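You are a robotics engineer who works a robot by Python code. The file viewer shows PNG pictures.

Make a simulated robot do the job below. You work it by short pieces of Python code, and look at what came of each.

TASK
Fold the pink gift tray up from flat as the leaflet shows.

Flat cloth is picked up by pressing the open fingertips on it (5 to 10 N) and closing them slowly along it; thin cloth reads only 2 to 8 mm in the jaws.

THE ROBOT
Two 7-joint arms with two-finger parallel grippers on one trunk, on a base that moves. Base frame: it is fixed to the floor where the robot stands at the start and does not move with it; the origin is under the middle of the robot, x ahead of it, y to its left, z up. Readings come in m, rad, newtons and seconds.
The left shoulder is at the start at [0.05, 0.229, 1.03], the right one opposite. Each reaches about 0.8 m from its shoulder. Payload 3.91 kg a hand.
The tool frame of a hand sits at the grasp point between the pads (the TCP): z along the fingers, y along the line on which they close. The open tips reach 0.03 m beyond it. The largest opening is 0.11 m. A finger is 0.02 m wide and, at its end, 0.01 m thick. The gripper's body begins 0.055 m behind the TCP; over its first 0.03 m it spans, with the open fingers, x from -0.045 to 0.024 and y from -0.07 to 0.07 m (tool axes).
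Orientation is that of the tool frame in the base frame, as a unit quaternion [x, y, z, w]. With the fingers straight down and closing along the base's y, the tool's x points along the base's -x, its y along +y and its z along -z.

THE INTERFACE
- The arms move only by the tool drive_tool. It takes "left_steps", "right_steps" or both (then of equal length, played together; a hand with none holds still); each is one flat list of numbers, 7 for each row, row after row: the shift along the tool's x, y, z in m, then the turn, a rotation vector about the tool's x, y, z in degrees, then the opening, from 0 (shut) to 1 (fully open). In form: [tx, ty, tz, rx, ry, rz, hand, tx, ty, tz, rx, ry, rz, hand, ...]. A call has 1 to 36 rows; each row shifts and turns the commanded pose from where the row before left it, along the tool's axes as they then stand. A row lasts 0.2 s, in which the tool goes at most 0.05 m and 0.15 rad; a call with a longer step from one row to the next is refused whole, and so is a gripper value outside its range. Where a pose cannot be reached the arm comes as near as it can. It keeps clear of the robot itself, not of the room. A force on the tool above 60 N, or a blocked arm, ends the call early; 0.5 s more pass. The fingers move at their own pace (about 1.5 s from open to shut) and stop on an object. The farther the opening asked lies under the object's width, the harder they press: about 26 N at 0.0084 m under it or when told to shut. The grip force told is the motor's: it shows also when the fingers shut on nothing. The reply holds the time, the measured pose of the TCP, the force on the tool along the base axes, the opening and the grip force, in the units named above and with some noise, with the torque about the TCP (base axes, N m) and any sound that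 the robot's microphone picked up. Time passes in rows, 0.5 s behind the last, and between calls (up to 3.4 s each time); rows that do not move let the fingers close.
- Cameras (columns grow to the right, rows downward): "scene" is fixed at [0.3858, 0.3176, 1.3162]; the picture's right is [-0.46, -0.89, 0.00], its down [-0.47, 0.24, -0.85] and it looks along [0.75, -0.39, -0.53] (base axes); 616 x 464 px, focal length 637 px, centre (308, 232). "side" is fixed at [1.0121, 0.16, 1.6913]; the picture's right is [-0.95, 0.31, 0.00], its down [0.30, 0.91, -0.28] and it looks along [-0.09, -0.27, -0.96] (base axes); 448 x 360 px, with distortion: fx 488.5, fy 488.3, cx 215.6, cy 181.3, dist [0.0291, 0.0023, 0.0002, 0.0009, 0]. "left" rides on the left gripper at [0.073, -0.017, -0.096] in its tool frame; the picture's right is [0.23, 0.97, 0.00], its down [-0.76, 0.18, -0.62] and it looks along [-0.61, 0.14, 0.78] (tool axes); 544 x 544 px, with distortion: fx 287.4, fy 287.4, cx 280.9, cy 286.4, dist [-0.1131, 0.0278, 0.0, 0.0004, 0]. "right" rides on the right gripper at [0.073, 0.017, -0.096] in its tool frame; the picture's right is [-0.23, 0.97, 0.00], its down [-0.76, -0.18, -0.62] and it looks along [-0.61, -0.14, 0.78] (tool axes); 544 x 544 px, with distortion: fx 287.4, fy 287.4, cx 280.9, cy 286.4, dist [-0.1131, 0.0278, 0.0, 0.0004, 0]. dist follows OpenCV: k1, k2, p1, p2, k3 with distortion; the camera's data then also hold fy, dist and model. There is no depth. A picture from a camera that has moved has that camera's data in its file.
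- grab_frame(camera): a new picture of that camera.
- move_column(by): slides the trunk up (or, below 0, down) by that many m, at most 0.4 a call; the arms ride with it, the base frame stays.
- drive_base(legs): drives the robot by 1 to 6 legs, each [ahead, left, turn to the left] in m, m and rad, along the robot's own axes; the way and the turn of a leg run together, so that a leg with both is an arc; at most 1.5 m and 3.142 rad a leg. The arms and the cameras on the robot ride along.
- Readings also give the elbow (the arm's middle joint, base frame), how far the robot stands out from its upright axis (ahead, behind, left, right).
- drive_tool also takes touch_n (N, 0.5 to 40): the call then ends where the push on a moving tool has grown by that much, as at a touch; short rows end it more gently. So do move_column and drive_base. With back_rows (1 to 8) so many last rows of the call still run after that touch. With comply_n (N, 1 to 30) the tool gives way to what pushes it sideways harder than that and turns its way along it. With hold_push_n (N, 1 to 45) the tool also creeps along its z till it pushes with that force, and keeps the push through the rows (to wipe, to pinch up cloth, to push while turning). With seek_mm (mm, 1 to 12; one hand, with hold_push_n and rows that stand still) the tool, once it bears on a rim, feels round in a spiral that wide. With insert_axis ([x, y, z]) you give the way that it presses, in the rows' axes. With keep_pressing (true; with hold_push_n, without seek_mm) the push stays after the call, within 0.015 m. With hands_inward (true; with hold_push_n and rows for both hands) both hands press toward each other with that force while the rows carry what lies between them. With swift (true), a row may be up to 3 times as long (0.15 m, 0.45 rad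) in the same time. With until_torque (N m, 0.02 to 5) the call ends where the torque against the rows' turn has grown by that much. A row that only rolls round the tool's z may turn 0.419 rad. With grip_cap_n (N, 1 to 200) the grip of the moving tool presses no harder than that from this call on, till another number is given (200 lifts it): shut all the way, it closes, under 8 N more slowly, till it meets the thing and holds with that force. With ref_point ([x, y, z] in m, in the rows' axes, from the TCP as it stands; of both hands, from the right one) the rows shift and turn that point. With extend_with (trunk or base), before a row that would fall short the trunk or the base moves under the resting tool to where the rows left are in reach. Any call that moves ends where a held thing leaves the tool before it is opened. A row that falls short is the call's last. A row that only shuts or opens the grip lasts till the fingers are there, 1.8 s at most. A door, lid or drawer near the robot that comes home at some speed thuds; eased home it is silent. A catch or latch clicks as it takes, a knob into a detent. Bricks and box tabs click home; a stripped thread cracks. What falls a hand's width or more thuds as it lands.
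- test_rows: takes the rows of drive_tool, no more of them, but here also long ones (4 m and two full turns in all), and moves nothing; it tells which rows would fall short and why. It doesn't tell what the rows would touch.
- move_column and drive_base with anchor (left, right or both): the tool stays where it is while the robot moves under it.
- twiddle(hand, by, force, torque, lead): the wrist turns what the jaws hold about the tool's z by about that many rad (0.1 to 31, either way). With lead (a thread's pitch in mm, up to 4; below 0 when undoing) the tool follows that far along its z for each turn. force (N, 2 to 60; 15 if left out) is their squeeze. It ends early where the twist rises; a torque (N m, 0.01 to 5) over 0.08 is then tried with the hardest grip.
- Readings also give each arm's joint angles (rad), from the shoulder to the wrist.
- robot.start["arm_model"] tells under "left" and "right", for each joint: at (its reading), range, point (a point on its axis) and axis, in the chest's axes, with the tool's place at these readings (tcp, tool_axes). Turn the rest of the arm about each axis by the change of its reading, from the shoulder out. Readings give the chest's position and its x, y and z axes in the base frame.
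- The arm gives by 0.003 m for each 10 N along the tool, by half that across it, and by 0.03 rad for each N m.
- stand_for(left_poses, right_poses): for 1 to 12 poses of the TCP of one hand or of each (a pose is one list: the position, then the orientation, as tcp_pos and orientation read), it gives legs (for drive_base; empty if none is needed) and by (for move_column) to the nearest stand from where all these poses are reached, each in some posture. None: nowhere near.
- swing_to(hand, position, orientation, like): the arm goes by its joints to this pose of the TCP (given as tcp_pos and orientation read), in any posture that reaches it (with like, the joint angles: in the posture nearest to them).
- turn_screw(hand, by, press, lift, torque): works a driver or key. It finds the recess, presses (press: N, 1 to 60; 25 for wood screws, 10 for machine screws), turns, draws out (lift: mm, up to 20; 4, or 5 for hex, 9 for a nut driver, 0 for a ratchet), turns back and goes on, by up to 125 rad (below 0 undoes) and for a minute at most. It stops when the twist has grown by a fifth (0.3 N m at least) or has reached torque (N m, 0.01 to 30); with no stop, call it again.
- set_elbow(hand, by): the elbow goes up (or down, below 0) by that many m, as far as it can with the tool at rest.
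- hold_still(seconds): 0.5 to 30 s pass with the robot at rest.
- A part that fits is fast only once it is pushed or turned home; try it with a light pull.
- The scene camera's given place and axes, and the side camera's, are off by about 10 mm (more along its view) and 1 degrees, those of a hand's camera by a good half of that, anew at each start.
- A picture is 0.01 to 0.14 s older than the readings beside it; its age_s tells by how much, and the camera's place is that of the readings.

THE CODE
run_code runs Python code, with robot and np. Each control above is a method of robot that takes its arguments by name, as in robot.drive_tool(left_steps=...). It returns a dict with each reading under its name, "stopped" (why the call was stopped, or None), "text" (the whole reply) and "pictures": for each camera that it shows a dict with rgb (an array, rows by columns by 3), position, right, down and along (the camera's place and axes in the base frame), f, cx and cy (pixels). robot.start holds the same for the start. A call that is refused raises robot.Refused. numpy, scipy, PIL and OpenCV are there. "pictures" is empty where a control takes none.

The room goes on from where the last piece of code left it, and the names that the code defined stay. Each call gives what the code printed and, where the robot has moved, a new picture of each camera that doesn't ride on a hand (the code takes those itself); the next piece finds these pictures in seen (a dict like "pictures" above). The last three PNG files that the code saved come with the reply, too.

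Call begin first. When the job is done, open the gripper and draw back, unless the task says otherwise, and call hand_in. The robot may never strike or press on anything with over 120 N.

Request:
begin()

```text
The code runs in /workdir/runs/start0.
t: 0.0
left_tcp_pos: [0.3337, 0.1106, 1.0557]
left_orientation: [0.0, 1.0, -0.001, 0.0]
left_contact_force: [-0.2, -0.1, -1.0]
left_ft_torque: [-0.01, -0.01, -0.01]
left_grip_width: 0.1101
left_grasp_force: 0.0
left_joint angles: [1.847, 0.565, -1.136, 1.951, 2.042, -1.997, 1.543]
left_elbow: [0.3074, 0.3812, 1.113]
right_tcp_pos: [0.4546, -0.2095, 1.0454]
right_orientation: [0.0, 1.0, 0.0, 0.0]
right_contact_force: [-0.1, 0.0, 0.1]
right_ft_torque: [0.02, 0.02, 0.0]
right_grip_width: 0.11
right_grasp_force: 0.1
right_joint angles: [1.85, 0.723, -1.302, 1.599, -1.326, 2.011, -2.182]
right_elbow: [0.2825, -0.4188, 1.1018]
trunk travel left (down, up): [-0.25, 0.253]
robot x, y, heading: [-0.002, -0.0051, -0.001]
stands out: [0.502, 0.295, 0.447, 0.489]
chest position: [0.0001, -0.0007, 1.0317]
chest axes: [[1.0, 0.0, 0.0], [0.0, 1.0, 0.0], [0.0, 0.0, 1.0]]
at 0 s; pictures: scene, side
```

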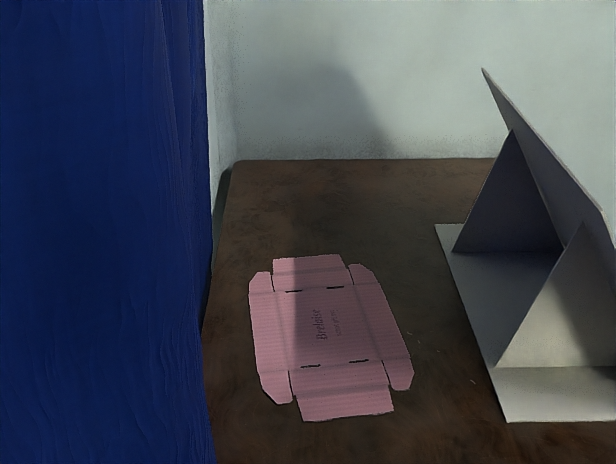

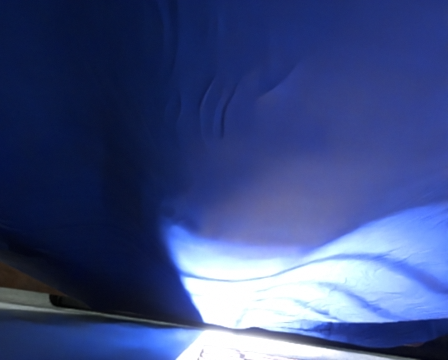

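```python
from PIL import Image
import cv2, json
print({k:(v if k not in('pictures','text','arm_model') else '...') for k,v in robot.start.items()})
print(robot.start['arm_model'])
def save(p,name,scale=1):
    im=Image.fromarray(p['rgb'] if isinstance(p,dict) else p)
    if scale!=1: im=im.resize((int(im.width*scale),int(im.height*scale)),Image.LANCZOS)
    im.save(name)
L=robot.grab_frame(camera='left'); R=robot.grab_frame(camera='right')
print(L['text'])
print({k:v for k,v in L['pictures']['left'].items() if k!='rgb'})
save(L['pictures']['left'],'l.png',1.5); save(R['pictures']['right'],'r.png',1.5)
save(robot.start['pictures']['scene'],'s.png',2)
```

```text
{'stopped': None, 'text': '...', 't': 0.0, 'left_tcp_pos': [0.3337, 0.1106, 1.0557], 'left_orientation': [0.0, 1.0, -0.001, 0.0], 'left_contact_force': [-0.2, -0.1, -1.0], 'left_ft_torque': [-0.01, -0.01, -0.01], 'left_grip_width': 0.1101, 'left_grasp_force': 0.0, 'left_joint angles': [1.847, 0.565, -1.136, 1.951, 2.042, -1.997, 1.543], 'left_elbow': [0.3074, 0.3812, 1.113], 'right_tcp_pos': [0.4546, -0.2095, 1.0454], 'right_orientation': [0.0, 1.0, 0.0, 0.0], 'right_contact_force': [-0.1, 0.0, 0.1], 'right_ft_torque': [0.02, 0.02, 0.0], 'right_grip_width': 0.11, 'right_grasp_force': 0.1, 'right_joint angles': [1.85, 0.723, -1.302, 1.599, -1.326, 2.011, -2.182], 'right_elbow': [0.2825, -0.4188, 1.1018], 'trunk travel left (down, up)': [-0.25, 0.253], 'robot x, y, heading': [-0.002, -0.0051, -0.001], 'stands out': [0.502, 0.295, 0.447, 0.489], 'chest position': [0.0001, -0.0007, 1.0317], 'chest axes': [[1.0, 0.0, 0.0], [0.0, 1.0, 0.0], [0.0, 0.0, 1.0]], 'pictures': '...', 'arm_model': '...'}
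{'left': {'at': [1.84673, 0.56549, -1.13534, 1.95093, 2.04204, -1.99753, 1.54287], 'range': [[-1.15192, 2.96706], [-0.40143, 2.56563], [-2.56563, 2.56563], [0.03491, 2.51327], [-2.86234, 2.86234], [-2.00713, 2.00713], [-3.00197, 3.00197]], 'point': [[0.05, 0.1646, 0.0], [0.05, 0.229, 0.0], [0.1256, 0.2788, 0.0214], [0.3089, 0.3798, 0.0821], [0.3291, 0.2967, 0.1301], [0.3344, 0.1111, 0.2146], [0.3344, 0.1111, 0.1596]], 'axis': [[0.0, -1.0, 0.0], [-0.2724, 0.0, 0.9622], [-0.8124, -0.5358, -0.23], [0.4644, -0.3561, -0.8109], [-0.0259, 0.9097, -0.4144], [-0.9996, -0.0285, -0.0001], [-0.0001, 0.0006, 1.0]], 'slides': [False, False, False, False, False, False, False], 'tcp': [0.3344, 0.111, 0.0246], 'tool_axes': [[-1.0, -0.0006, -0.0001], [-0.0006, 1.0, -0.0006], [0.0001, -0.0006, -1.0]]}, 'right': {'at': [1.85005, 0.72239, -1.30184, 1.59872, -1.3261, 2.00992, -2.18114], 'range': [[-1.15192, 2.96706], [-0.40143, 2.56563], [-2.56563, 2.56563], [0.03491, 2.51327], [-2.86234, 2.86234], [-2.00713, 2.00713], [-3.00197, 3.00197]], 'point': [[0.05, -0.1646, 0.0], [0.05, -0.229, 0.0], [0.1171, -0.2905, 0.0192], [0.2844, -0.4195, 0.0727], [0.3489, -0.3611, 0.1179], [0.4548, -0.2099, 0.2047], [0.4548, -0.2098, 0.1497]], 'axis': [[0.0, -1.0, 0.0], [0.2757, 0.0, -0.9612], [0.7212, -0.6611, 0.2068], [-0.4347, -0.1994, 0.8782], [0.519, 0.7415, 0.4252], [-0.8193, 0.5733, 0.0004], [-0.0003, 0.0003, -1.0]], 'slides': [False, False, False, False, False, False, False], 'tcp': [0.4547, -0.2098, 0.0147], 'tool_axes': [[-1.0, 0.0002, 0.0003], [0.0002, 1.0, 0.0003], [-0.0003, 0.0003, -1.0]]}}
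taken
{'position': array([0.2627, 0.0935, 1.1503]), 'right': array([-2.274e-01,  9.738e-01, -8.000e-04]), 'down': array([0.7626, 0.1785, 0.6219]), 'along': array([ 0.6057,  0.1408, -0.7832]), 'f': 287.4, 'cx': 280.9, 'cy': 286.4, 'fy': 287.4, 'dist': array([-0.1131,  0.0278,  0.    ,  0.0004,  0.    ]), 'model': 'radial', 'age_s': 0.024}
at 0 s; pictures: l.png, r.png, s.png
```

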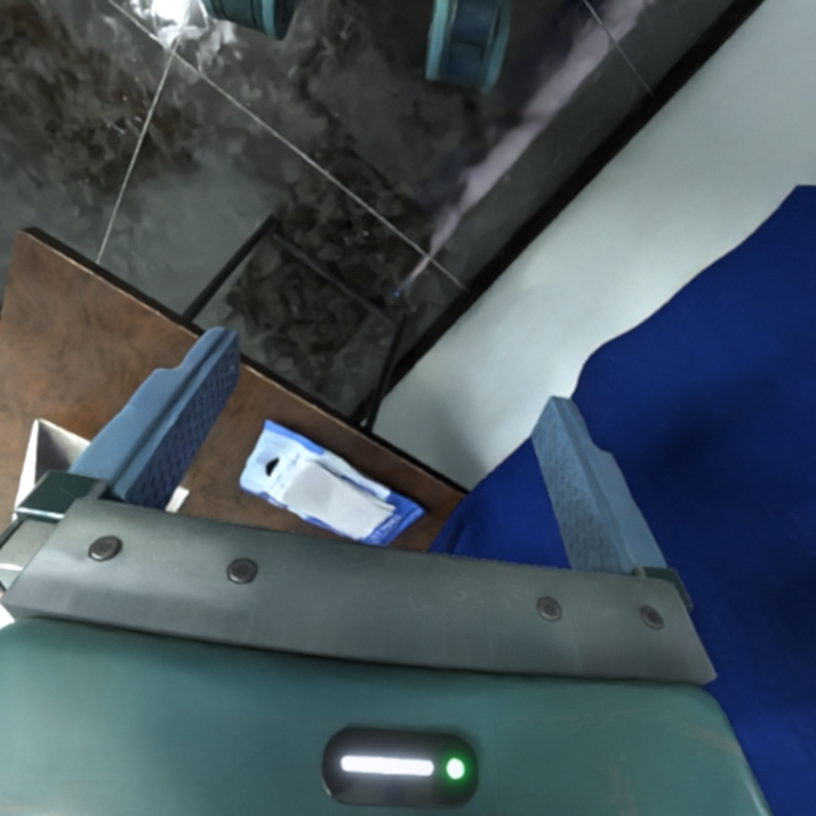

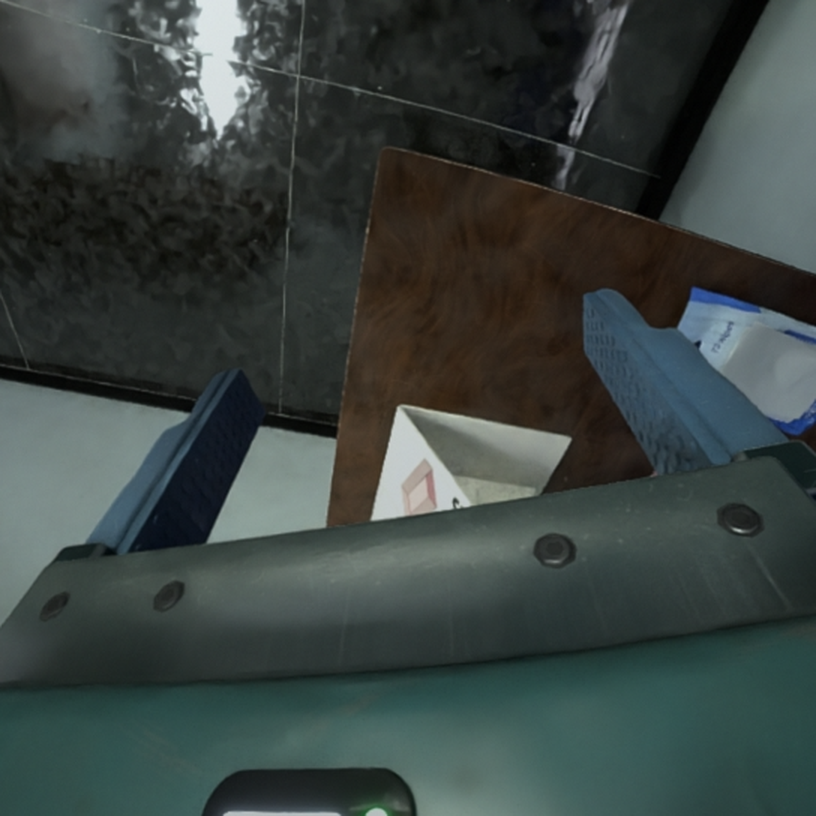

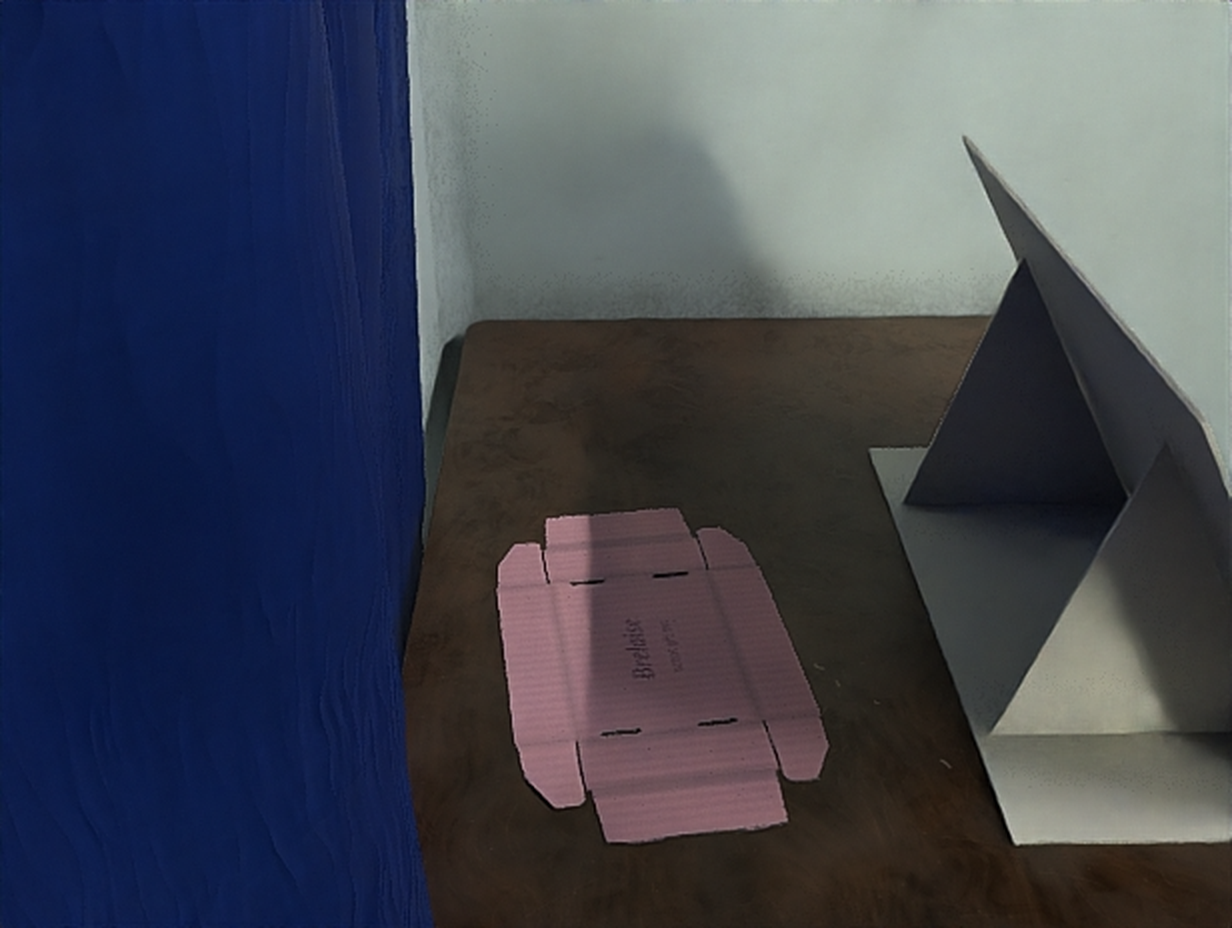

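```python
from scipy.spatial.transform import Rotation as Rot
def ray(p,u,v):
    fy=p.get('fy',p['f'])
    if 'dist' in p:
        K=np.array([[p['f'],0,p['cx']],[0,fy,p['cy']],[0,0,1.]])
        x,y=cv2.undistortPointsIter(np.array([[[u,v]]],float),K,np.array(p['dist'],float),None,None,(3,100,1e-9))[0,0]
    else: x,y=(u-p['cx'])/p['f'],(v-p['cy'])/fy
    d=np.array(p['along'])+x*np.array(p['right'])+y*np.array(p['down'])
    return np.array(p['position'],float),d/np.linalg.norm(d)
def onz(p,u,v,z):
    o,d=ray(p,u,v); return o+d*(z-o[2])/d[2]
def tri(*obs):
    A=np.zeros((3,3));b=np.zeros(3);rs=[]
    for p,u,v in obs:
        o,d=ray(p,u,v);M=np.eye(3)-np.outer(d,d);A+=M;b+=M@o;rs.append((o,M))
    X=np.linalg.solve(A,b)
    return X,[round(float(np.linalg.norm(M@(X-o))),4) for o,M in rs]
def proj(p,X):
    X=np.atleast_2d(np.array(X,float))-np.array(p['position'])
    c=np.stack([X@np.array(p['right']),X@np.array(p['down']),X@np.array(p['along'])],1)
    x=c[:,0]/c[:,2];y=c[:,1]/c[:,2]
    if 'dist' in p:
        k1,k2,p1,p2,k3=p['dist'];r2=x*x+y*y;s=1+k1*r2+k2*r2*r2+k3*r2**3
        x,y=x*s+2*p1*x*y+p2*(r2+2*x*x), y*s+p1*(r2+2*y*y)+2*p2*x*y
    return np.stack([p['cx']+p['f']*x,p['cy']+p.get('fy',p['f'])*y],1)
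np.set_printoptions(precision=4,suppress=True,linewidth=150)
pl=L['pictures']['left'];pr=R['pictures']['right'];ps=robot.start['pictures']['scene']
print(tri((pl,22/1.5,230/1.5),(pr,385/1.5,149/1.5)))
print(tri((pl,266/1.5,420/1.5),(pr,692/1.5,288/1.5)))
print(tri((pl,37/1.5,419/1.5),(pr,400/1.5,405/1.5)))
print({k:v for k,v in ps.items() if k!='rgb'})
for z in (0.72,0.75):
  print(z)
  for n,(u,v) in dict(tc=(470,322),b1=(546,518),b2=(680,508),b3=(786,824),b4=(607,842),s1=(870,449),s2=(1012,843),s3=(1232,843),te=(405,660),te2=(980,316)).items():
    print(n,onz(ps,u/2,v/2,z))
```

```text
(array([ 0.4053, -0.2201,  0.7903]), [0.0036, 0.0036])
(array([ 0.5487, -0.0009,  0.8086]), [0.0016, 0.0016])
(array([ 0.6177, -0.2658,  0.7961]), [0.0019, 0.0019])
{'position': array([0.3858, 0.3176, 1.3162]), 'right': array([-0.4597, -0.8881,  0.    ]), 'down': array([-0.4701,  0.2433, -0.8484]), 'along': array([ 0.7535, -0.39  , -0.5293]), 'f': 637.4, 'cx': 308.0, 'cy': 232.0, 'age_s': 0.059}
0.72
tc [ 1.563  -0.1149  0.72  ]
b1 [ 1.1862 -0.0315  0.72  ]
b2 [ 1.1481 -0.1373  0.72  ]
b3 [ 0.8196 -0.0234  0.72  ]
b4 [0.8572 0.0797 0.72  ]
s1 [ 1.152  -0.3366  0.72  ]
s2 [ 0.7451 -0.1352  0.72  ]
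s3 [ 0.6845 -0.2521  0.72  ]
te [1.0702 0.1318 0.72  ]
te2 [ 1.3225 -0.6122  0.72  ]
0.75
tc [ 1.5038 -0.0931  0.75  ]
b1 [ 1.1459 -0.0139  0.75  ]
b2 [ 1.1097 -0.1144  0.75  ]
b3 [ 0.7978 -0.0062  0.75  ]
b4 [0.8334 0.0917 0.75  ]
s1 [ 1.1135 -0.3037  0.75  ]
s2 [ 0.727  -0.1124  0.75  ]
s3 [ 0.6695 -0.2234  0.75  ]
te [1.0357 0.1412 0.75  ]
te2 [ 1.2753 -0.5654  0.75  ]
at 0 s; pictures: none, as the robot has not moved
```

```python
def topdown(p,z,x0,x1,y0,y1,res=0.001,grid=0.1):
    # picture up = +x, picture left = +y
    xs=np.arange(x1,x0,-res);ys=np.arange(y1,y0,-res)
    X,Y=np.meshgrid(xs,ys,indexing='ij')
    P=np.stack([X.ravel(),Y.ravel(),np.full(X.size,z)],1)
    uv=proj(p,P).astype(np.float32)
    D=P-np.array(p['position']);dep=D@np.array(p['along'])
    bad=(dep<=0)|(dep/np.linalg.norm(D,axis=1)<0.5);uv[bad]=-10
    im=cv2.remap(p['rgb'],uv[:,0].reshape(X.shape),uv[:,1].reshape(X.shape),cv2.INTER_CUBIC)
    if grid:
        for g in np.arange(np.ceil(x0/grid)*grid,x1,grid):
            r=int(round((x1-g)/res));cv2.line(im,(0,r),(im.shape[1],r),(0,255,0),1);cv2.putText(im,'%.2f'%g,(2,r-2),0,0.4,(255,255,0),1)
        for g in np.arange(np.ceil(y0/grid)*grid,y1,grid):
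            c=int(round((y1-g)/res));cv2.line(im,(c,0),(c,im.shape[0]),(0,255,0),1);cv2.putText(im,'%.2f'%g,(c+2,12),0,0.4,(255,255,0),1)
    return im
ims=[topdown(p,0.79,0.2,1.6,-0.8,0.5,0.002) for p in (ps,pl,pr)]
save(np.hstack(ims),'m.png')
save(robot.start['pictures']['side'],'sd.png',2)
```

```text
at 0 s; pictures: m.png, sd.png
```

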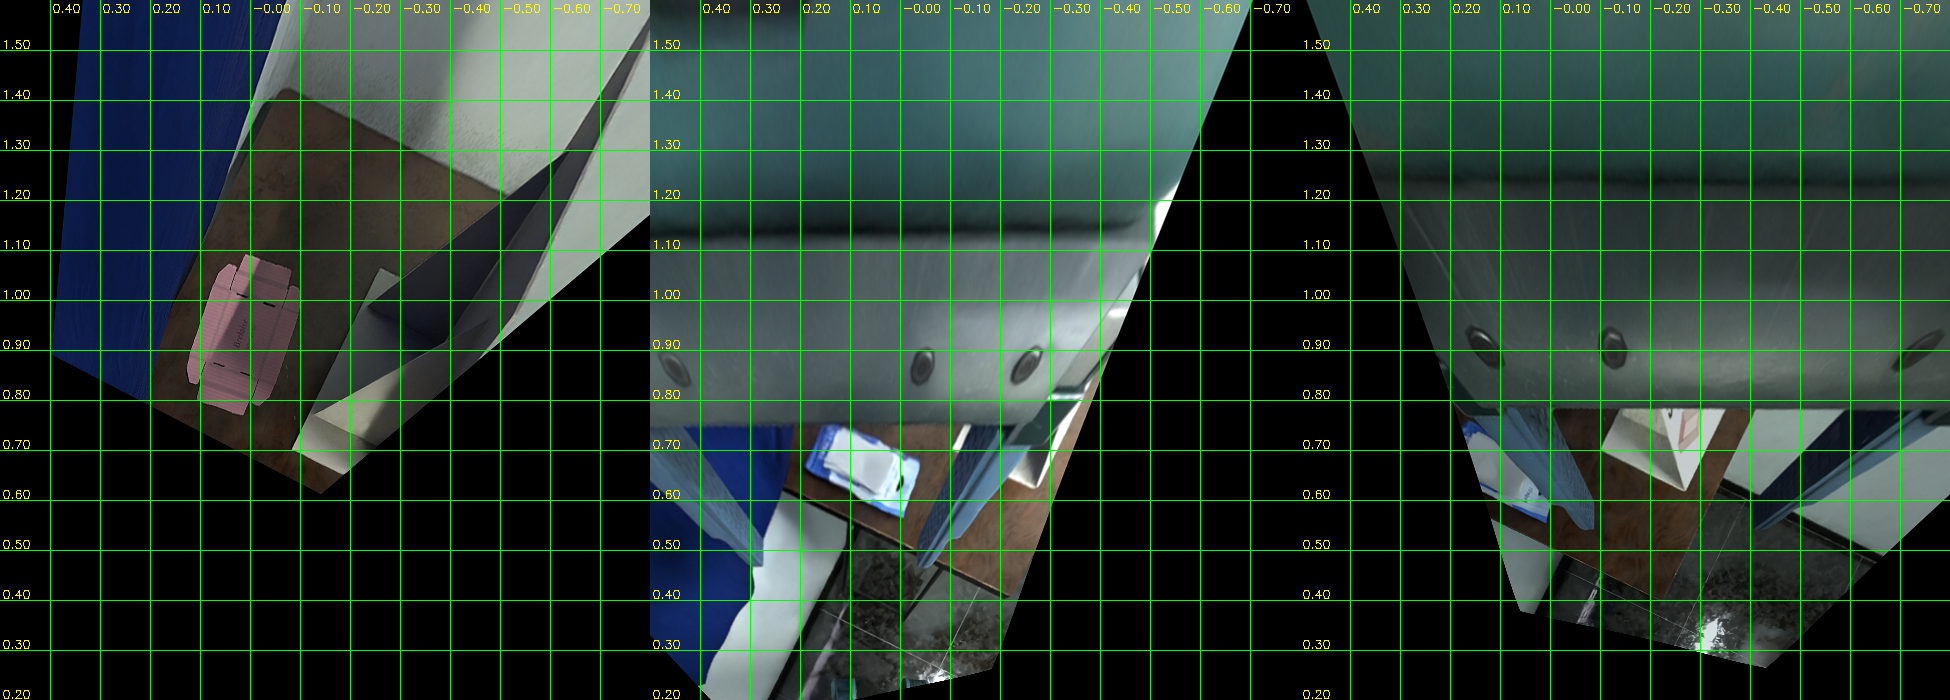

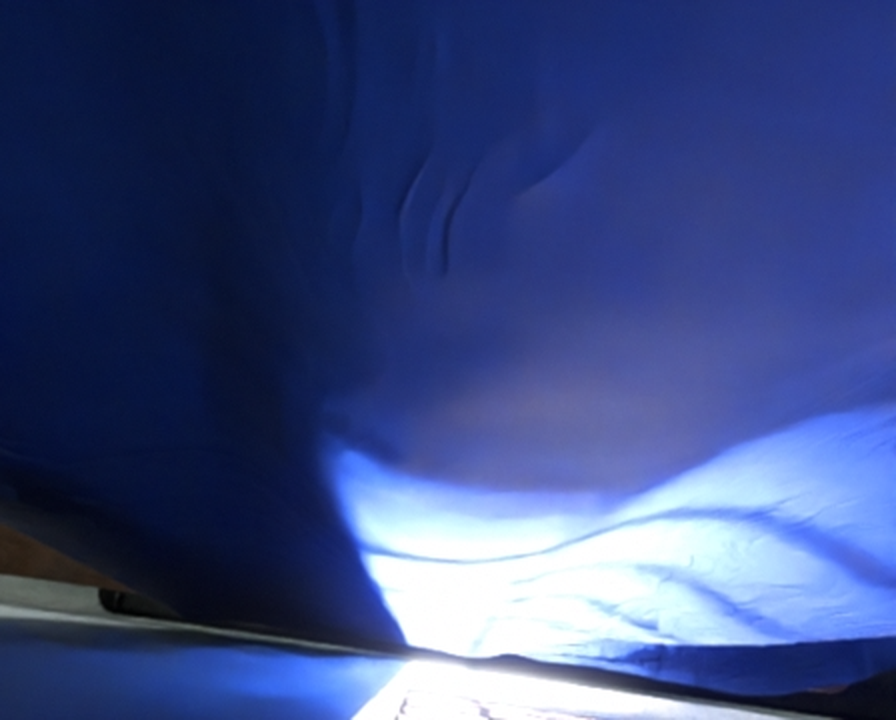

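```python
from scipy.spatial.transform import Slerp
ST={'r':robot.start}
GR={'left':1.0,'right':1.0}
def upd(r):
    if 'left_tcp_pos' in r: ST['r']=r
    return r
def pose(h):
    r=ST['r'];return np.array(r[h+'_tcp_pos']),Rot.from_quat(r[h+'_orientation'])
def brief(r,hs=('left','right')):
    s='t=%.1f stopped=%s'%(r['t'],r['stopped'])
    for h in hs:
        Rm=Rot.from_quat(r[h+'_orientation']).as_matrix()
        s+='\n %s p=%s z=%s y=%s F=%s T=%s w=%.4f gf=%.1f q=%s el=%s'%(h,r[h+'_tcp_pos'],Rm[:,2].round(2),Rm[:,1].round(2),r[h+'_contact_force'],r[h+'_ft_torque'],r[h+'_grip_width'],r[h+'_grasp_force'],np.round(r[h+'_joint angles'],2),r[h+'_elbow'])
    print(s)
    ex=[l for l in r['text'].split('\n') if not any(l.startswith(k) for k in ('t:','left_','right_','trunk travel','robot x','stands out','chest'))]
    if ex: print(' |',' '.join(ex))
def seg(p0,R0,p1,R1,n):
    sl=Slerp([0,1],Rot.concatenate([R0,R1]))
    return [(p0+(p1-p0)*k/n,sl(k/n)) for k in range(1,n+1)]
def nsteps(p0,R0,p1,R1,v=0.03,w=0.12):
    return max(1,int(np.ceil(np.linalg.norm(p1-p0)/v-1e-6)),int(np.ceil((R0.inv()*R1).magnitude()/w-1e-6)))
def rows_from(p,Rr,poses,gs):
    out=[]
    for (p1,R1),g in zip(poses,gs):
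        out+=list(Rr.inv().apply(p1-p))+list(np.degrees((Rr.inv()*R1).as_rotvec()))+[g]
        p,Rr=p1,R1
    return [float(x) for x in out]
def frame(z,y=None,x=None):
    z=np.array(z,float);z/=np.linalg.norm(z)
    if y is not None:
        y=np.array(y,float);y=y-z*(y@z);y/=np.linalg.norm(y);x=np.cross(y,z)
    else:
        x=np.array(x,float);x=x-z*(x@z);x/=np.linalg.norm(x);y=np.cross(z,x)
    return Rot.from_matrix(np.stack([x,y,z],1))
def plan(h,wps,v=0.03,w=0.12):
    p,Rr=pose(h);poses=[];a,A=p,Rr
    for b,B in wps:
        b=a if b is None else np.array(b,float);B=A if B is None else B
        poses+=seg(a,A,b,B,nsteps(a,A,b,B,v,w));a,A=b,B
    return p,Rr,poses
def test(h,wps,v=0.045,w=0.14):
    p,Rr=pose(h);poses=[];a,A=p,Rr
    for b,B in wps:
        b=a if b is None else np.array(b,float);B=A if B is None else B
        poses.append((b,B));a,A=b,B
    r=robot.test_rows(**{h+'_steps':rows_from(p,Rr,poses,[GR[h]]*len(poses))});print(r['text']);return r
def go(h,wps,g=None,v=0.03,w=0.12,quiet=False,**kw):
    if g is not None: GR[h]=g
    p,Rr,poses=plan(h,wps,v,w)
    while poses:
        ch,poses=poses[:36],poses[36:]
        r=upd(getattr(robot,'drive_tool')(**{h+'_steps':rows_from(p,Rr,ch,[GR[h]]*len(ch))},**kw))
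        if r['stopped']: break
        p,Rr=ch[-1]
    if not quiet: brief(r,(h,))
    return r
CAM={'left':(np.array([0.073,-0.017,-0.096]),np.array([-0.61,0.14,0.78]),np.array([-0.76,0.18,-0.62])),'right':(np.array([0.073,0.017,-0.096]),np.array([-0.61,-0.14,0.78]),np.array([-0.76,-0.18,-0.62]))}
def lookpose(h,c,T,xhint,k=0.35):
    # tool pose such that camera at c sees T at k*f above centre; tool x roughly along xhint
    cp,al,dn=CAM[h];d=al-k*dn;d/=np.linalg.norm(d)
    A=frame(d,x=[1,0,0]);B=frame(np.array(T,float)-np.array(c,float),x=xhint)
    Rr=B*A.inv();return np.array(c,float)-Rr.apply(cp),Rr
def snap(h,name=None,scale=1.5,rot=0):
    p=robot.grab_frame(camera=h)['pictures'][h]
    if name: save(np.ascontiguousarray(np.rot90(p['rgb'],rot)),name,scale)
    return p
pp,RR=lookpose('right',[0.45,-0.68,1.12],[0.80,-0.33,0.92],[0,0,-1])
print(pp,RR.as_matrix())
test('right',[([0.42,-0.45,1.12],None),(pp,RR)])
pp2,RR2=lookpose('right',[0.45,-0.68,1.15],[0.80,-0.33,0.92],[0.5,-0.5,0])
print(pp2,RR2.as_matrix())
test('right',[([0.42,-0.45,1.12],None),(pp2,RR2)])
pp3,RR3=lookpose('right',[0.45,-0.68,1.15],[0.80,-0.33,0.92],[-0.5,0.5,0])
print(pp3,RR3.as_matrix())
test('right',[([0.42,-0.45,1.12],None),(pp3,RR3)])
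```

```text
[ 0.5424 -0.6011  1.1115] [[-0.4638 -0.7461  0.4777]
 [-0.4638  0.6639  0.5866]
 [-0.7549  0.0505 -0.6539]]
right hand would fall short: row 2 (row 2: joint 6, 7 at its end (1 is at the shoulder); short by 0.182 m and 1.1 rad; no clear posture reaches the last pose from here; it does with the base 0.071 m ahead and -0.071 to the left; it does with the tool turned by [-0.244, -0.244, -0.401] rad about the base axes; with extend_with the robot looks for a place from which the rows are in reach)
[ 0.5004 -0.5766  1.11  ] [[ 0.46   -0.3615  0.811 ]
 [-0.8772 -0.3261  0.3523]
 [ 0.1371 -0.8735 -0.4671]]
right hand would fall short: row 2 (row 2: joint 6, 7 at its end (1 is at the shoulder); short by 0.145 m and 2.182 rad; another posture of the arm reaches the last pose; with extend_with the robot looks for a place from which the rows are in reach)
[ 0.5477 -0.6353  1.0927] [[-0.8772  0.2681  0.3982]
 [ 0.46    0.2327  0.8569]
 [ 0.1371  0.9349 -0.3275]]
right hand would fall short: row 2 (row 2: joint 6, 7 at its end (1 is at the shoulder); short by 0.186 m and 1.1 rad; no clear posture reaches the last pose from here; it does with the base 0.141 m ahead and -0.141 to the left; with extend_with the robot looks for a place from which the rows are in reach)
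at 0 s; pictures: scene, side
```

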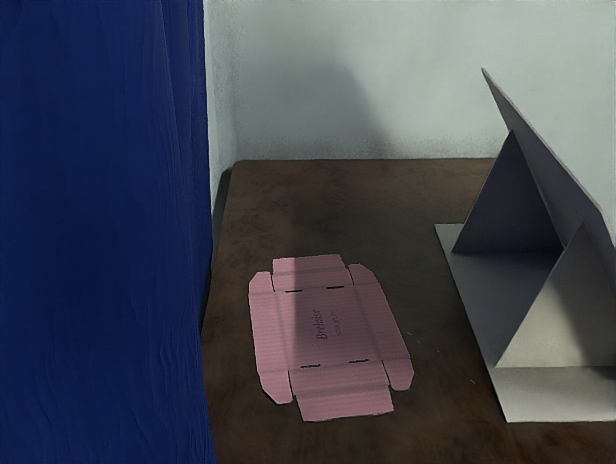

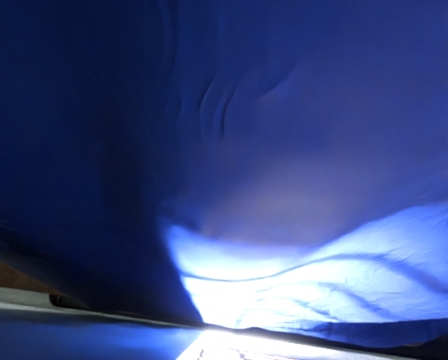

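```python
AM=robot.start['arm_model']
def fk(h,q,chest=None,full=False):
    m=AM[h];Rm=np.eye(3);t=np.zeros(3);pts=[];axs=[]
    for i in range(7):
        a=np.array(m['axis'][i]);a=a/np.linalg.norm(a);p=np.array(m['point'][i])
        pts.append(Rm@p+t);axs.append(Rm@a)
        Ri=cv2.Rodrigues(a*(q[i]-m['at'][i]))[0]
        t=Rm@(p-Ri@p)+t;Rm=Rm@Ri
    P=Rm@np.array(m['tcp'])+t;T=Rm@np.array(m['tool_axes']).T
    if chest is None: chest=(np.array(ST['r']['chest position']),np.array(ST['r']['chest axes']).T)
    c,C=chest
    if full: return C@P+c,C@T,np.array(pts)@C.T+c,np.array(axs)@C.T
    return C@P+c,C@T
def ik(h,p,Rr,q0,chest=None,it=80,center=0.0):
    rg=np.array(AM[h]['range']);q=np.array(q0,float);Rt=Rr.as_matrix();mid=rg.mean(1);half=(rg[:,1]-rg[:,0])/2
    for k in range(it):
        P,T,pts,axs=fk(h,q,chest,True)
        e=np.r_[p-P,0.3*cv2.Rodrigues(Rt@T.T)[0].ravel()]
        J=np.vstack([np.cross(axs,P-pts).T,0.3*axs.T])
        act=np.ones(7)
        for _ in range(3):
            Jw=J*act;Jp=Jw.T@np.linalg.inv(Jw@Jw.T+1e-4*np.eye(6));dq=Jp@e
            if center and k<it-10:
                g=-center*((q-mid)/half)**5;dq+=(np.diag(act)-Jp@Jw)@g
            b=((q<=rg[:,0]+1e-6)&(dq<0))|((q>=rg[:,1]-1e-6)&(dq>0))
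            if not (b&(act>0)).any(): break
            act[b]=0
        n=np.abs(dq).max()
        if n>0.3:dq*=0.3/n
        q=np.clip(q+dq,rg[:,0],rg[:,1])
        if n<1e-4: break
    P,T=fk(h,q,chest)
    return q,np.linalg.norm(p-P),np.linalg.norm(cv2.Rodrigues(Rt@T.T)[0])
def qnow(h): return np.array(ST['r'][h+'_joint angles'])
print(fk('right',qnow('right'),full=True))
P,T,pts,axs=fk('right',np.zeros(7),full=True);print(P,T,pts,axs)
P,T,pts,axs=fk('left',np.zeros(7),full=True);print(P,T,pts,axs)
R1=frame([1,0,-0.7],y=[0,1,0])
test('right',[([0.42,-0.45,1.15],R1)])
```

```text
(array([ 0.4546, -0.2109,  1.0463]), array([[-1.    , -0.0003, -0.0011],
       [-0.0003,  1.    , -0.0006],
       [ 0.0011, -0.0006, -1.    ]]), array([[ 0.0501, -0.1653,  1.0317],
       [ 0.0501, -0.2297,  1.0317],
       [ 0.1172, -0.2912,  1.0509],
       [ 0.2844, -0.4203,  1.1044],
       [ 0.3489, -0.362 ,  1.1495],
       [ 0.4549, -0.2108,  1.2363],
       [ 0.4548, -0.2108,  1.1813]]), array([[ 0.    , -1.    ,  0.    ],
       [ 0.2757,  0.    , -0.9613],
       [ 0.7208, -0.6616,  0.2067],
       [-0.4347, -0.1992,  0.8783],
       [ 0.5193,  0.7413,  0.4251],
       [-0.8191,  0.5736,  0.0005],
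       [-0.0011, -0.0006, -1.    ]]))
[ 0.0499 -0.2297  0.2317] [[-1.     -0.      0.0001]
 [-0.      1.      0.0001]
 [-0.0001  0.0001 -1.    ]] [[ 0.0501 -0.1653  1.0317]
 [ 0.0501 -0.2297  1.0317]
 [ 0.0501 -0.2297  0.9387]
 [ 0.0701 -0.2297  0.7217]
 [ 0.0501 -0.2297  0.6257]
 [ 0.0501 -0.2296  0.4217]
 [ 0.05   -0.2296  0.3667]] [[ 0.     -1.      0.    ]
 [-1.      0.     -0.0001]
 [ 0.      0.0001 -1.    ]
 [-0.0001 -1.     -0.    ]
 [ 0.0001  0.0001 -1.    ]
 [ 0.     -1.     -0.0001]
 [ 0.0001  0.0001 -1.    ]]
[0.05   0.2282 0.2317] [[-1.      0.0001  0.    ]
 [ 0.0001  1.     -0.    ]
 [-0.     -0.     -1.    ]] [[0.0501 0.1639 1.0317]
 [0.0501 0.2283 1.0317]
 [0.0501 0.2282 0.9387]
 [0.0701 0.2283 0.7217]
 [0.0501 0.2282 0.6257]
 [0.05   0.2283 0.4217]
 [0.05   0.2283 0.3667]] [[ 0.     -1.      0.    ]
 [ 1.      0.     -0.0001]
 [ 0.      0.      1.    ]
 [-0.0001 -1.      0.0001]
 [ 0.     -0.      1.    ]
 [-0.0001 -1.     -0.    ]
 [-0.      0.      1.    ]]
every row is in reach
at 0 s; pictures: scene, side
```

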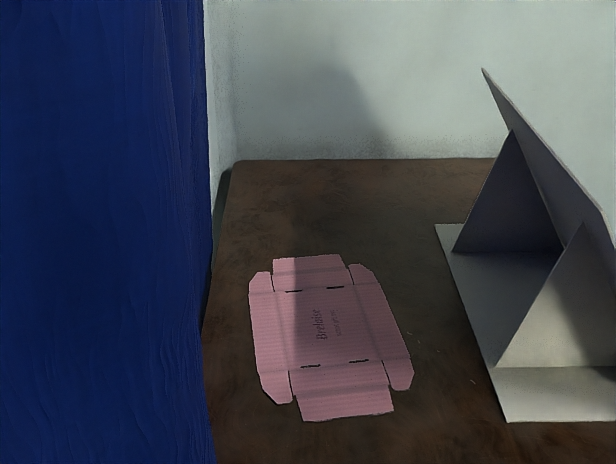

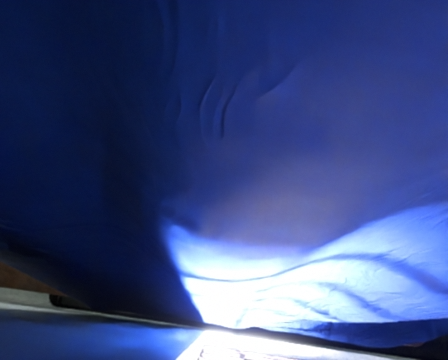

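```python
R1=frame([1,0.25,-0.55],y=[0,1,0])
test('right',[([0.42,-0.50,1.15],R1)])
r=go('right',[([0.42,-0.50,1.15],R1)])
p1=snap('right','a.png',2,2)
```

```text
right hand would fall short: row 1 (row 1: joint 7 at its end (1 is at the shoulder); short by 0.033 m and 0.105 rad; another posture of the arm reaches the last pose; with extend_with the robot looks for a place from which the rows are in reach)
t=2.5 stopped=None
 right p=[0.4224, -0.4705, 1.1405] z=[ 0.8   0.19 -0.57] y=[-0.16  0.98  0.1 ] F=[-0.7, -0.3, -0.2] T=[0.01, 0.02, 0.02] w=0.1100 gf=0.1 q=[ 2.01  1.61 -1.24  1.78 -1.4   1.35 -3.02] el=[0.0537, -0.5395, 1.0389]
 | right hand out of reach, approached as far as the arm can: row 10 (row 10: joint 7 at its end (1 is at the shoulder); short by 0.004 m and 0.017 rad) right joints allow a turn about the tool's z of: [5.934, 0.0]
at 3 s; pictures: scene, side, a.png
```

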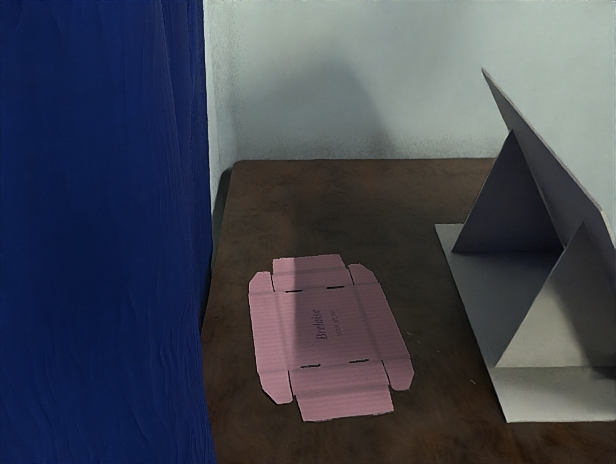

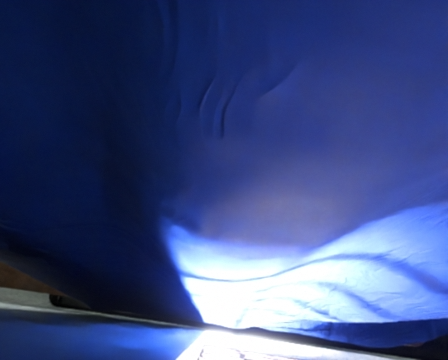

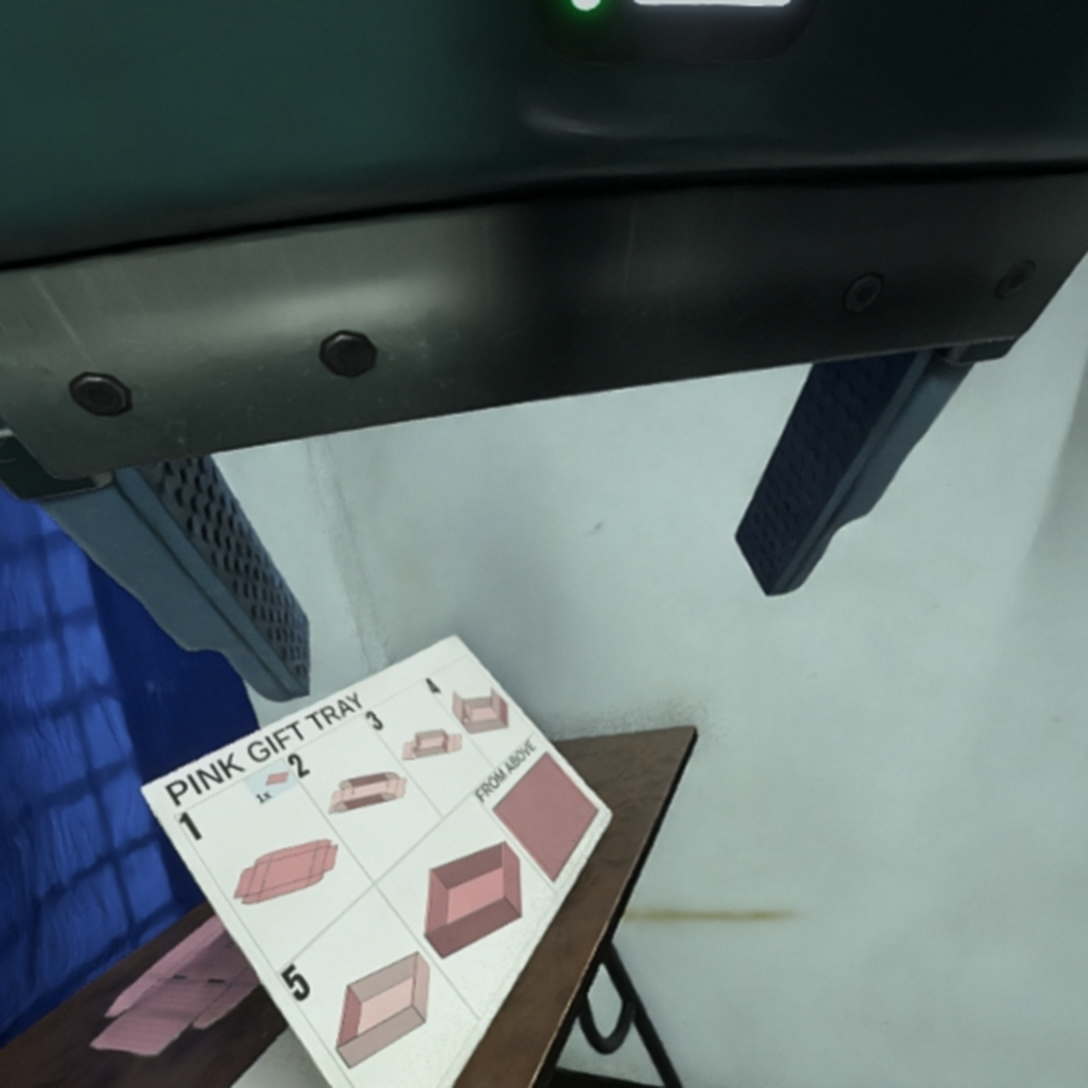

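```python
def un(u,v,s=2,rot=2,n=544):
    u=(u+0.5)/s-0.5;v=(v+0.5)/s-0.5
    return (n-1-u,n-1-v) if rot==2 else (u,v)
print(tri((p1,*un(455,636)),(ps,483,68)))
print(tri((p1,*un(92,1046)),(ps,303,421)))
print(tri((p1,*un(152,1055)),(ps,393,412)))
print(onz(p1,*un(696,728),0.79),onz(p1,*un(611,815),0.795),onz(p1,*un(550,1085),0.79))
r=go('right',[(None,pose('right')[1]*Rot.from_rotvec([0,0,1.5])),(None,pose('right')[1]*Rot.from_rotvec([0,0,3.0]))],w=0.14)
for c in ([0.55,-0.58,1.12],[0.5,-0.6,1.1],[0.6,-0.55,1.12]):
  for xh in ([0,0,1],[0.5,-0.5,0.5],[-0.5,0.5,0.5]):
    pp,RR=lookpose('right',c,[0.80,-0.33,0.92],xh)
    print(c,xh,pp,ik('right',pp,RR,qnow('right')))
```

```text
(array([ 1.0685, -0.318 ,  1.0345]), [0.002, 0.002])
(array([0.8129, 0.1023, 0.7727]), [0.0023, 0.0023])
(array([0.7775, 0.0093, 0.7758]), [0.0013, 0.0013])
[ 1.1561 -0.6082  0.79  ] [ 0.9668 -0.4539  0.795 ] [ 0.65  -0.374  0.79 ]
t=7.4 stopped=None
 right p=[0.4236, -0.4696, 1.1383] z=[ 0.8   0.19 -0.57] y=[ 0.24 -0.97  0.01] F=[-1.7, 0.3, -0.9] T=[-0.01, 0.0, 0.02] w=0.1100 gf=0.0 q=[ 1.86  1.61 -1.11  1.78 -1.39  1.34 -0.01] el=[0.0509, -0.5403, 1.0413]
 | right joints allow a turn about the tool's z of: [2.967, -2.967]
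[0.55, -0.58, 1.12] [0, 0, 1] [ 0.6013 -0.5152  1.0305] (array([ 1.5521,  1.1627, -1.3787,  0.7857, -0.3916,  1.1284, -1.363 ]), np.float64(4.528629289679347e-09), np.float64(0.0))
[0.55, -0.58, 1.12] [0.5, -0.5, 0.5] [ 0.591  -0.4868  1.0531] (array([ 1.6203,  1.3198, -1.3228,  1.2714, -1.0056,  0.8262,  0.2108]), np.float64(2.3848579240236856e-08), np.float64(0.0))
[0.55, -0.58, 1.12] [-0.5, 0.5, 0.5] [ 0.6304 -0.5376  1.039 ] (array([ 1.5883,  0.9226, -1.0118,  0.3776, -0.78  ,  1.6622, -2.285 ]), np.float64(0.06813087703939363), np.float64(0.022814962635124125))
[0.5, -0.6, 1.1] [0, 0, 1] [ 0.5607 -0.5325  1.0187] (array([ 1.5929,  1.3557, -1.5846,  1.0118, -0.1104,  1.0027, -1.5104]), np.float64(6.2472919082985795e-09), np.float64(0.0))
[0.5, -0.6, 1.1] [0.5, -0.5, 0.5] [ 0.5501 -0.5058  1.0412] (array([ 1.616 ,  1.5031, -1.4186,  1.4375, -0.8149,  0.666 ,  0.0793]), np.float64(1.356303152775755e-09), np.float64(0.0))
[0.5, -0.6, 1.1] [-0.5, 0.5, 0.5] [ 0.5878 -0.5569  1.0274] (array([ 1.6479,  0.8546, -1.2484,  0.0349, -0.5316,  1.7944, -2.4652]), np.float64(0.03783524304597382), np.float64(0.012672878599566957))
[0.6, -0.55, 1.12] [0, 0, 1] [ 0.6433 -0.4881  1.0244] (array([ 1.5736,  0.9313, -1.2862,  0.498 , -0.576 ,  1.2571, -1.3543]), np.float64(3.618590836662958e-08), np.float64(0.0))
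[0.6, -0.55, 1.12] [0.5, -0.5, 0.5] [ 0.6331 -0.4581  1.0472] (array([ 1.6227,  1.1395, -1.2854,  1.1163, -1.1247,  0.9173,  0.2642]), np.float64(1.5608288180575628e-09), np.float64(0.0))
[0.6, -0.55, 1.12] [-0.5, 0.5, 0.5] [ 0.674  -0.5087  1.0325] (array([ 1.6281,  0.8248, -1.0455,  0.3349, -0.8461,  1.6693, -2.2712]), np.float64(0.09048710834426744), np.float64(0.02233094259362488))
at 7 s; pictures: scene, side
```

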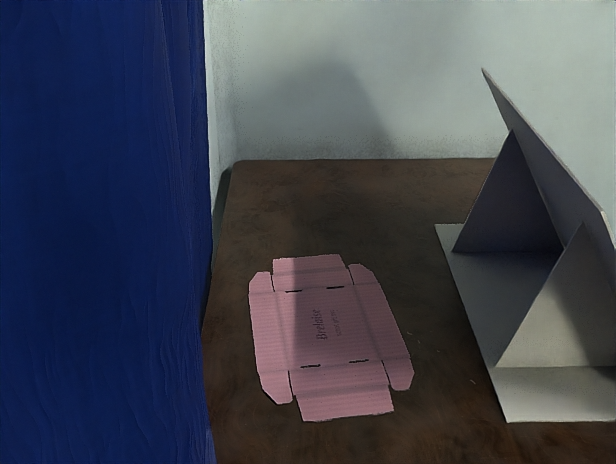

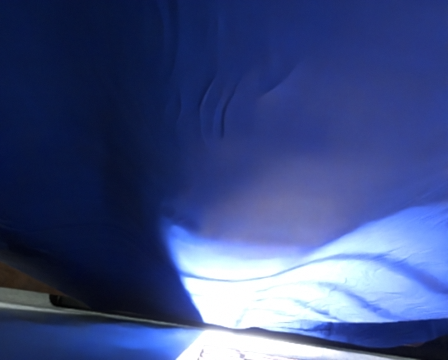

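```python
pp,RR=lookpose('right',[0.62,-0.54,1.10],[0.81,-0.32,0.92],[0.15,-0.15,1],k=0.45)
print(pp,ik('right',pp,RR,qnow('right')))
test('right',[(pp,RR)])
r=go('right',[(pp,RR)])
p2=snap('right','a.png',2,0)
```

```text
[ 0.6501 -0.4703  1.0048] (array([ 1.5418,  0.9585, -1.3017,  0.6282, -0.6296,  1.1616, -1.0699]), np.float64(5.6713924615788835e-09), np.float64(0.0))
every row is in reach
t=9.7 stopped=None
 right p=[0.6514, -0.4711, 1.0038] z=[ 0.7   0.64 -0.32] y=[ 0.62 -0.77 -0.18] F=[-0.2, 0.1, 0.2] T=[0.01, -0.02, -0.01] w=0.1100 gf=0.1 q=[ 1.49  0.94 -1.14  0.61 -0.75  1.2  -1.05] el=[0.2478, -0.4676, 1.0245]
 | right joints allow a turn about the tool's z of: [4.189, -1.92]
at 10 s; pictures: scene, side, a.png
```

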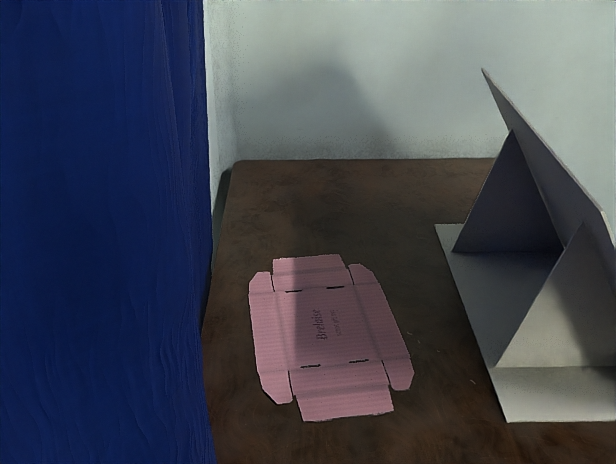

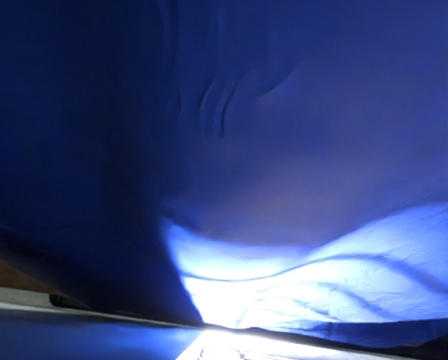

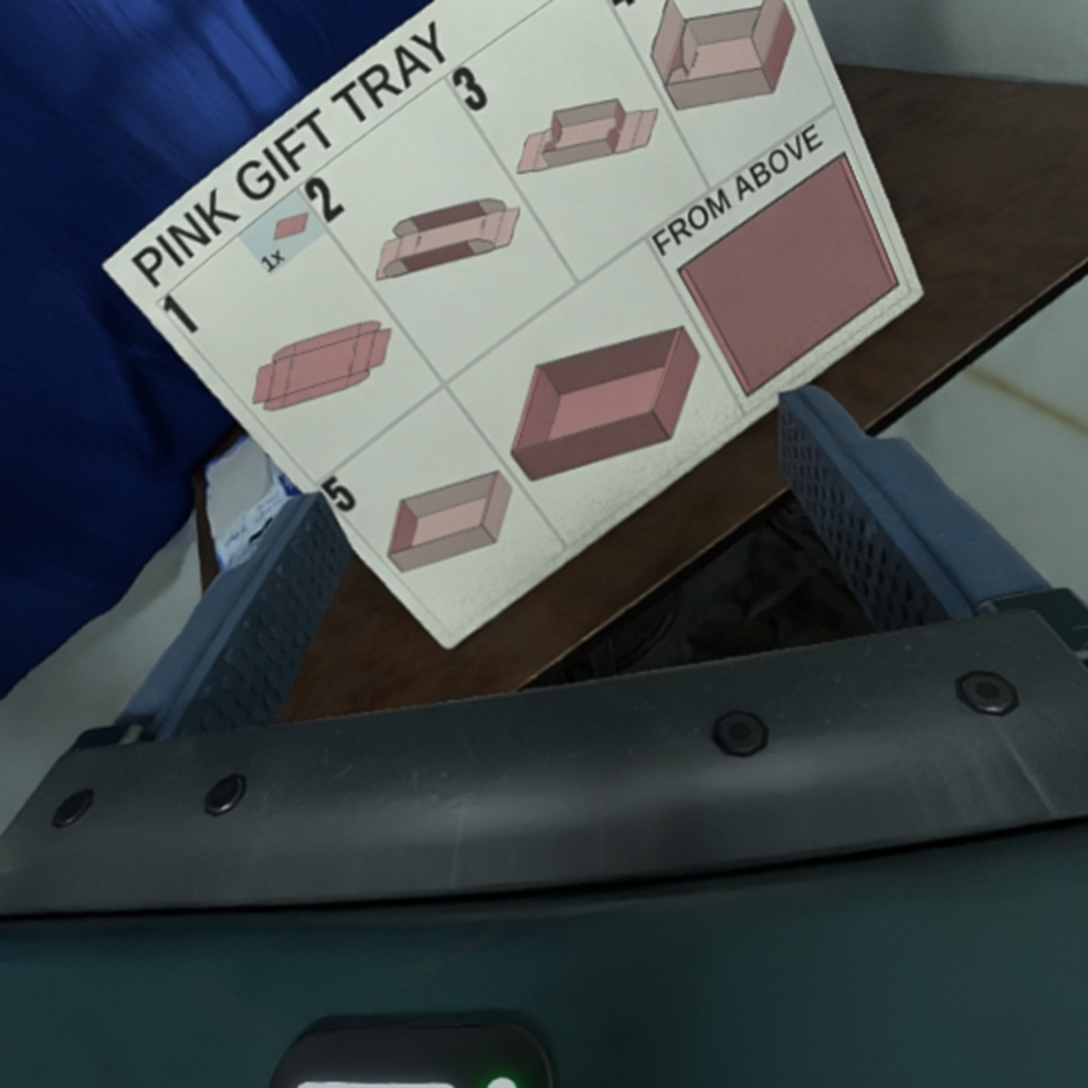

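```python
pp,RR=lookpose('right',[0.66,-0.50,1.10],[0.88,-0.32,0.96],[0.35,-0.35,1],k=0.4)
print(pp,ik('right',pp,RR,qnow('right')))
r=go('right',[(pp,RR)])
p3=snap('right','a.png',2,0)
A=tri((p1,*un(142,789)),(p2,*un(103,264,rot=0)));B=tri((p1,*un(611,815)),(p2,*un(924,291,rot=0)));print(A,B)
```

```text
[ 0.7093 -0.4217  1.0208] (array([ 1.4752,  0.9194, -1.2259,  0.8658, -0.8195,  0.6884, -0.5564]), np.float64(2.1539665644578244e-08), np.float64(0.0))
t=11.0 stopped=None
 right p=[0.7079, -0.4228, 1.0213] z=[ 0.86  0.46 -0.22] y=[ 0.34 -0.85 -0.4 ] F=[0.4, -0.5, -0.7] T=[-0.02, -0.01, 0.0] w=0.1100 gf=0.1 q=[ 1.51  0.94 -1.3   0.88 -0.76  0.67 -0.58] el=[0.2496, -0.4667, 1.0259]
 | right joints allow a turn about the tool's z of: [4.189, -2.443]
(array([ 0.6956, -0.1318,  1.0454]), [0.0082, 0.0082]) (array([ 1.0581, -0.4474,  0.7518]), [0.0053, 0.0053])
at 11 s; pictures: scene, side, a.png
```

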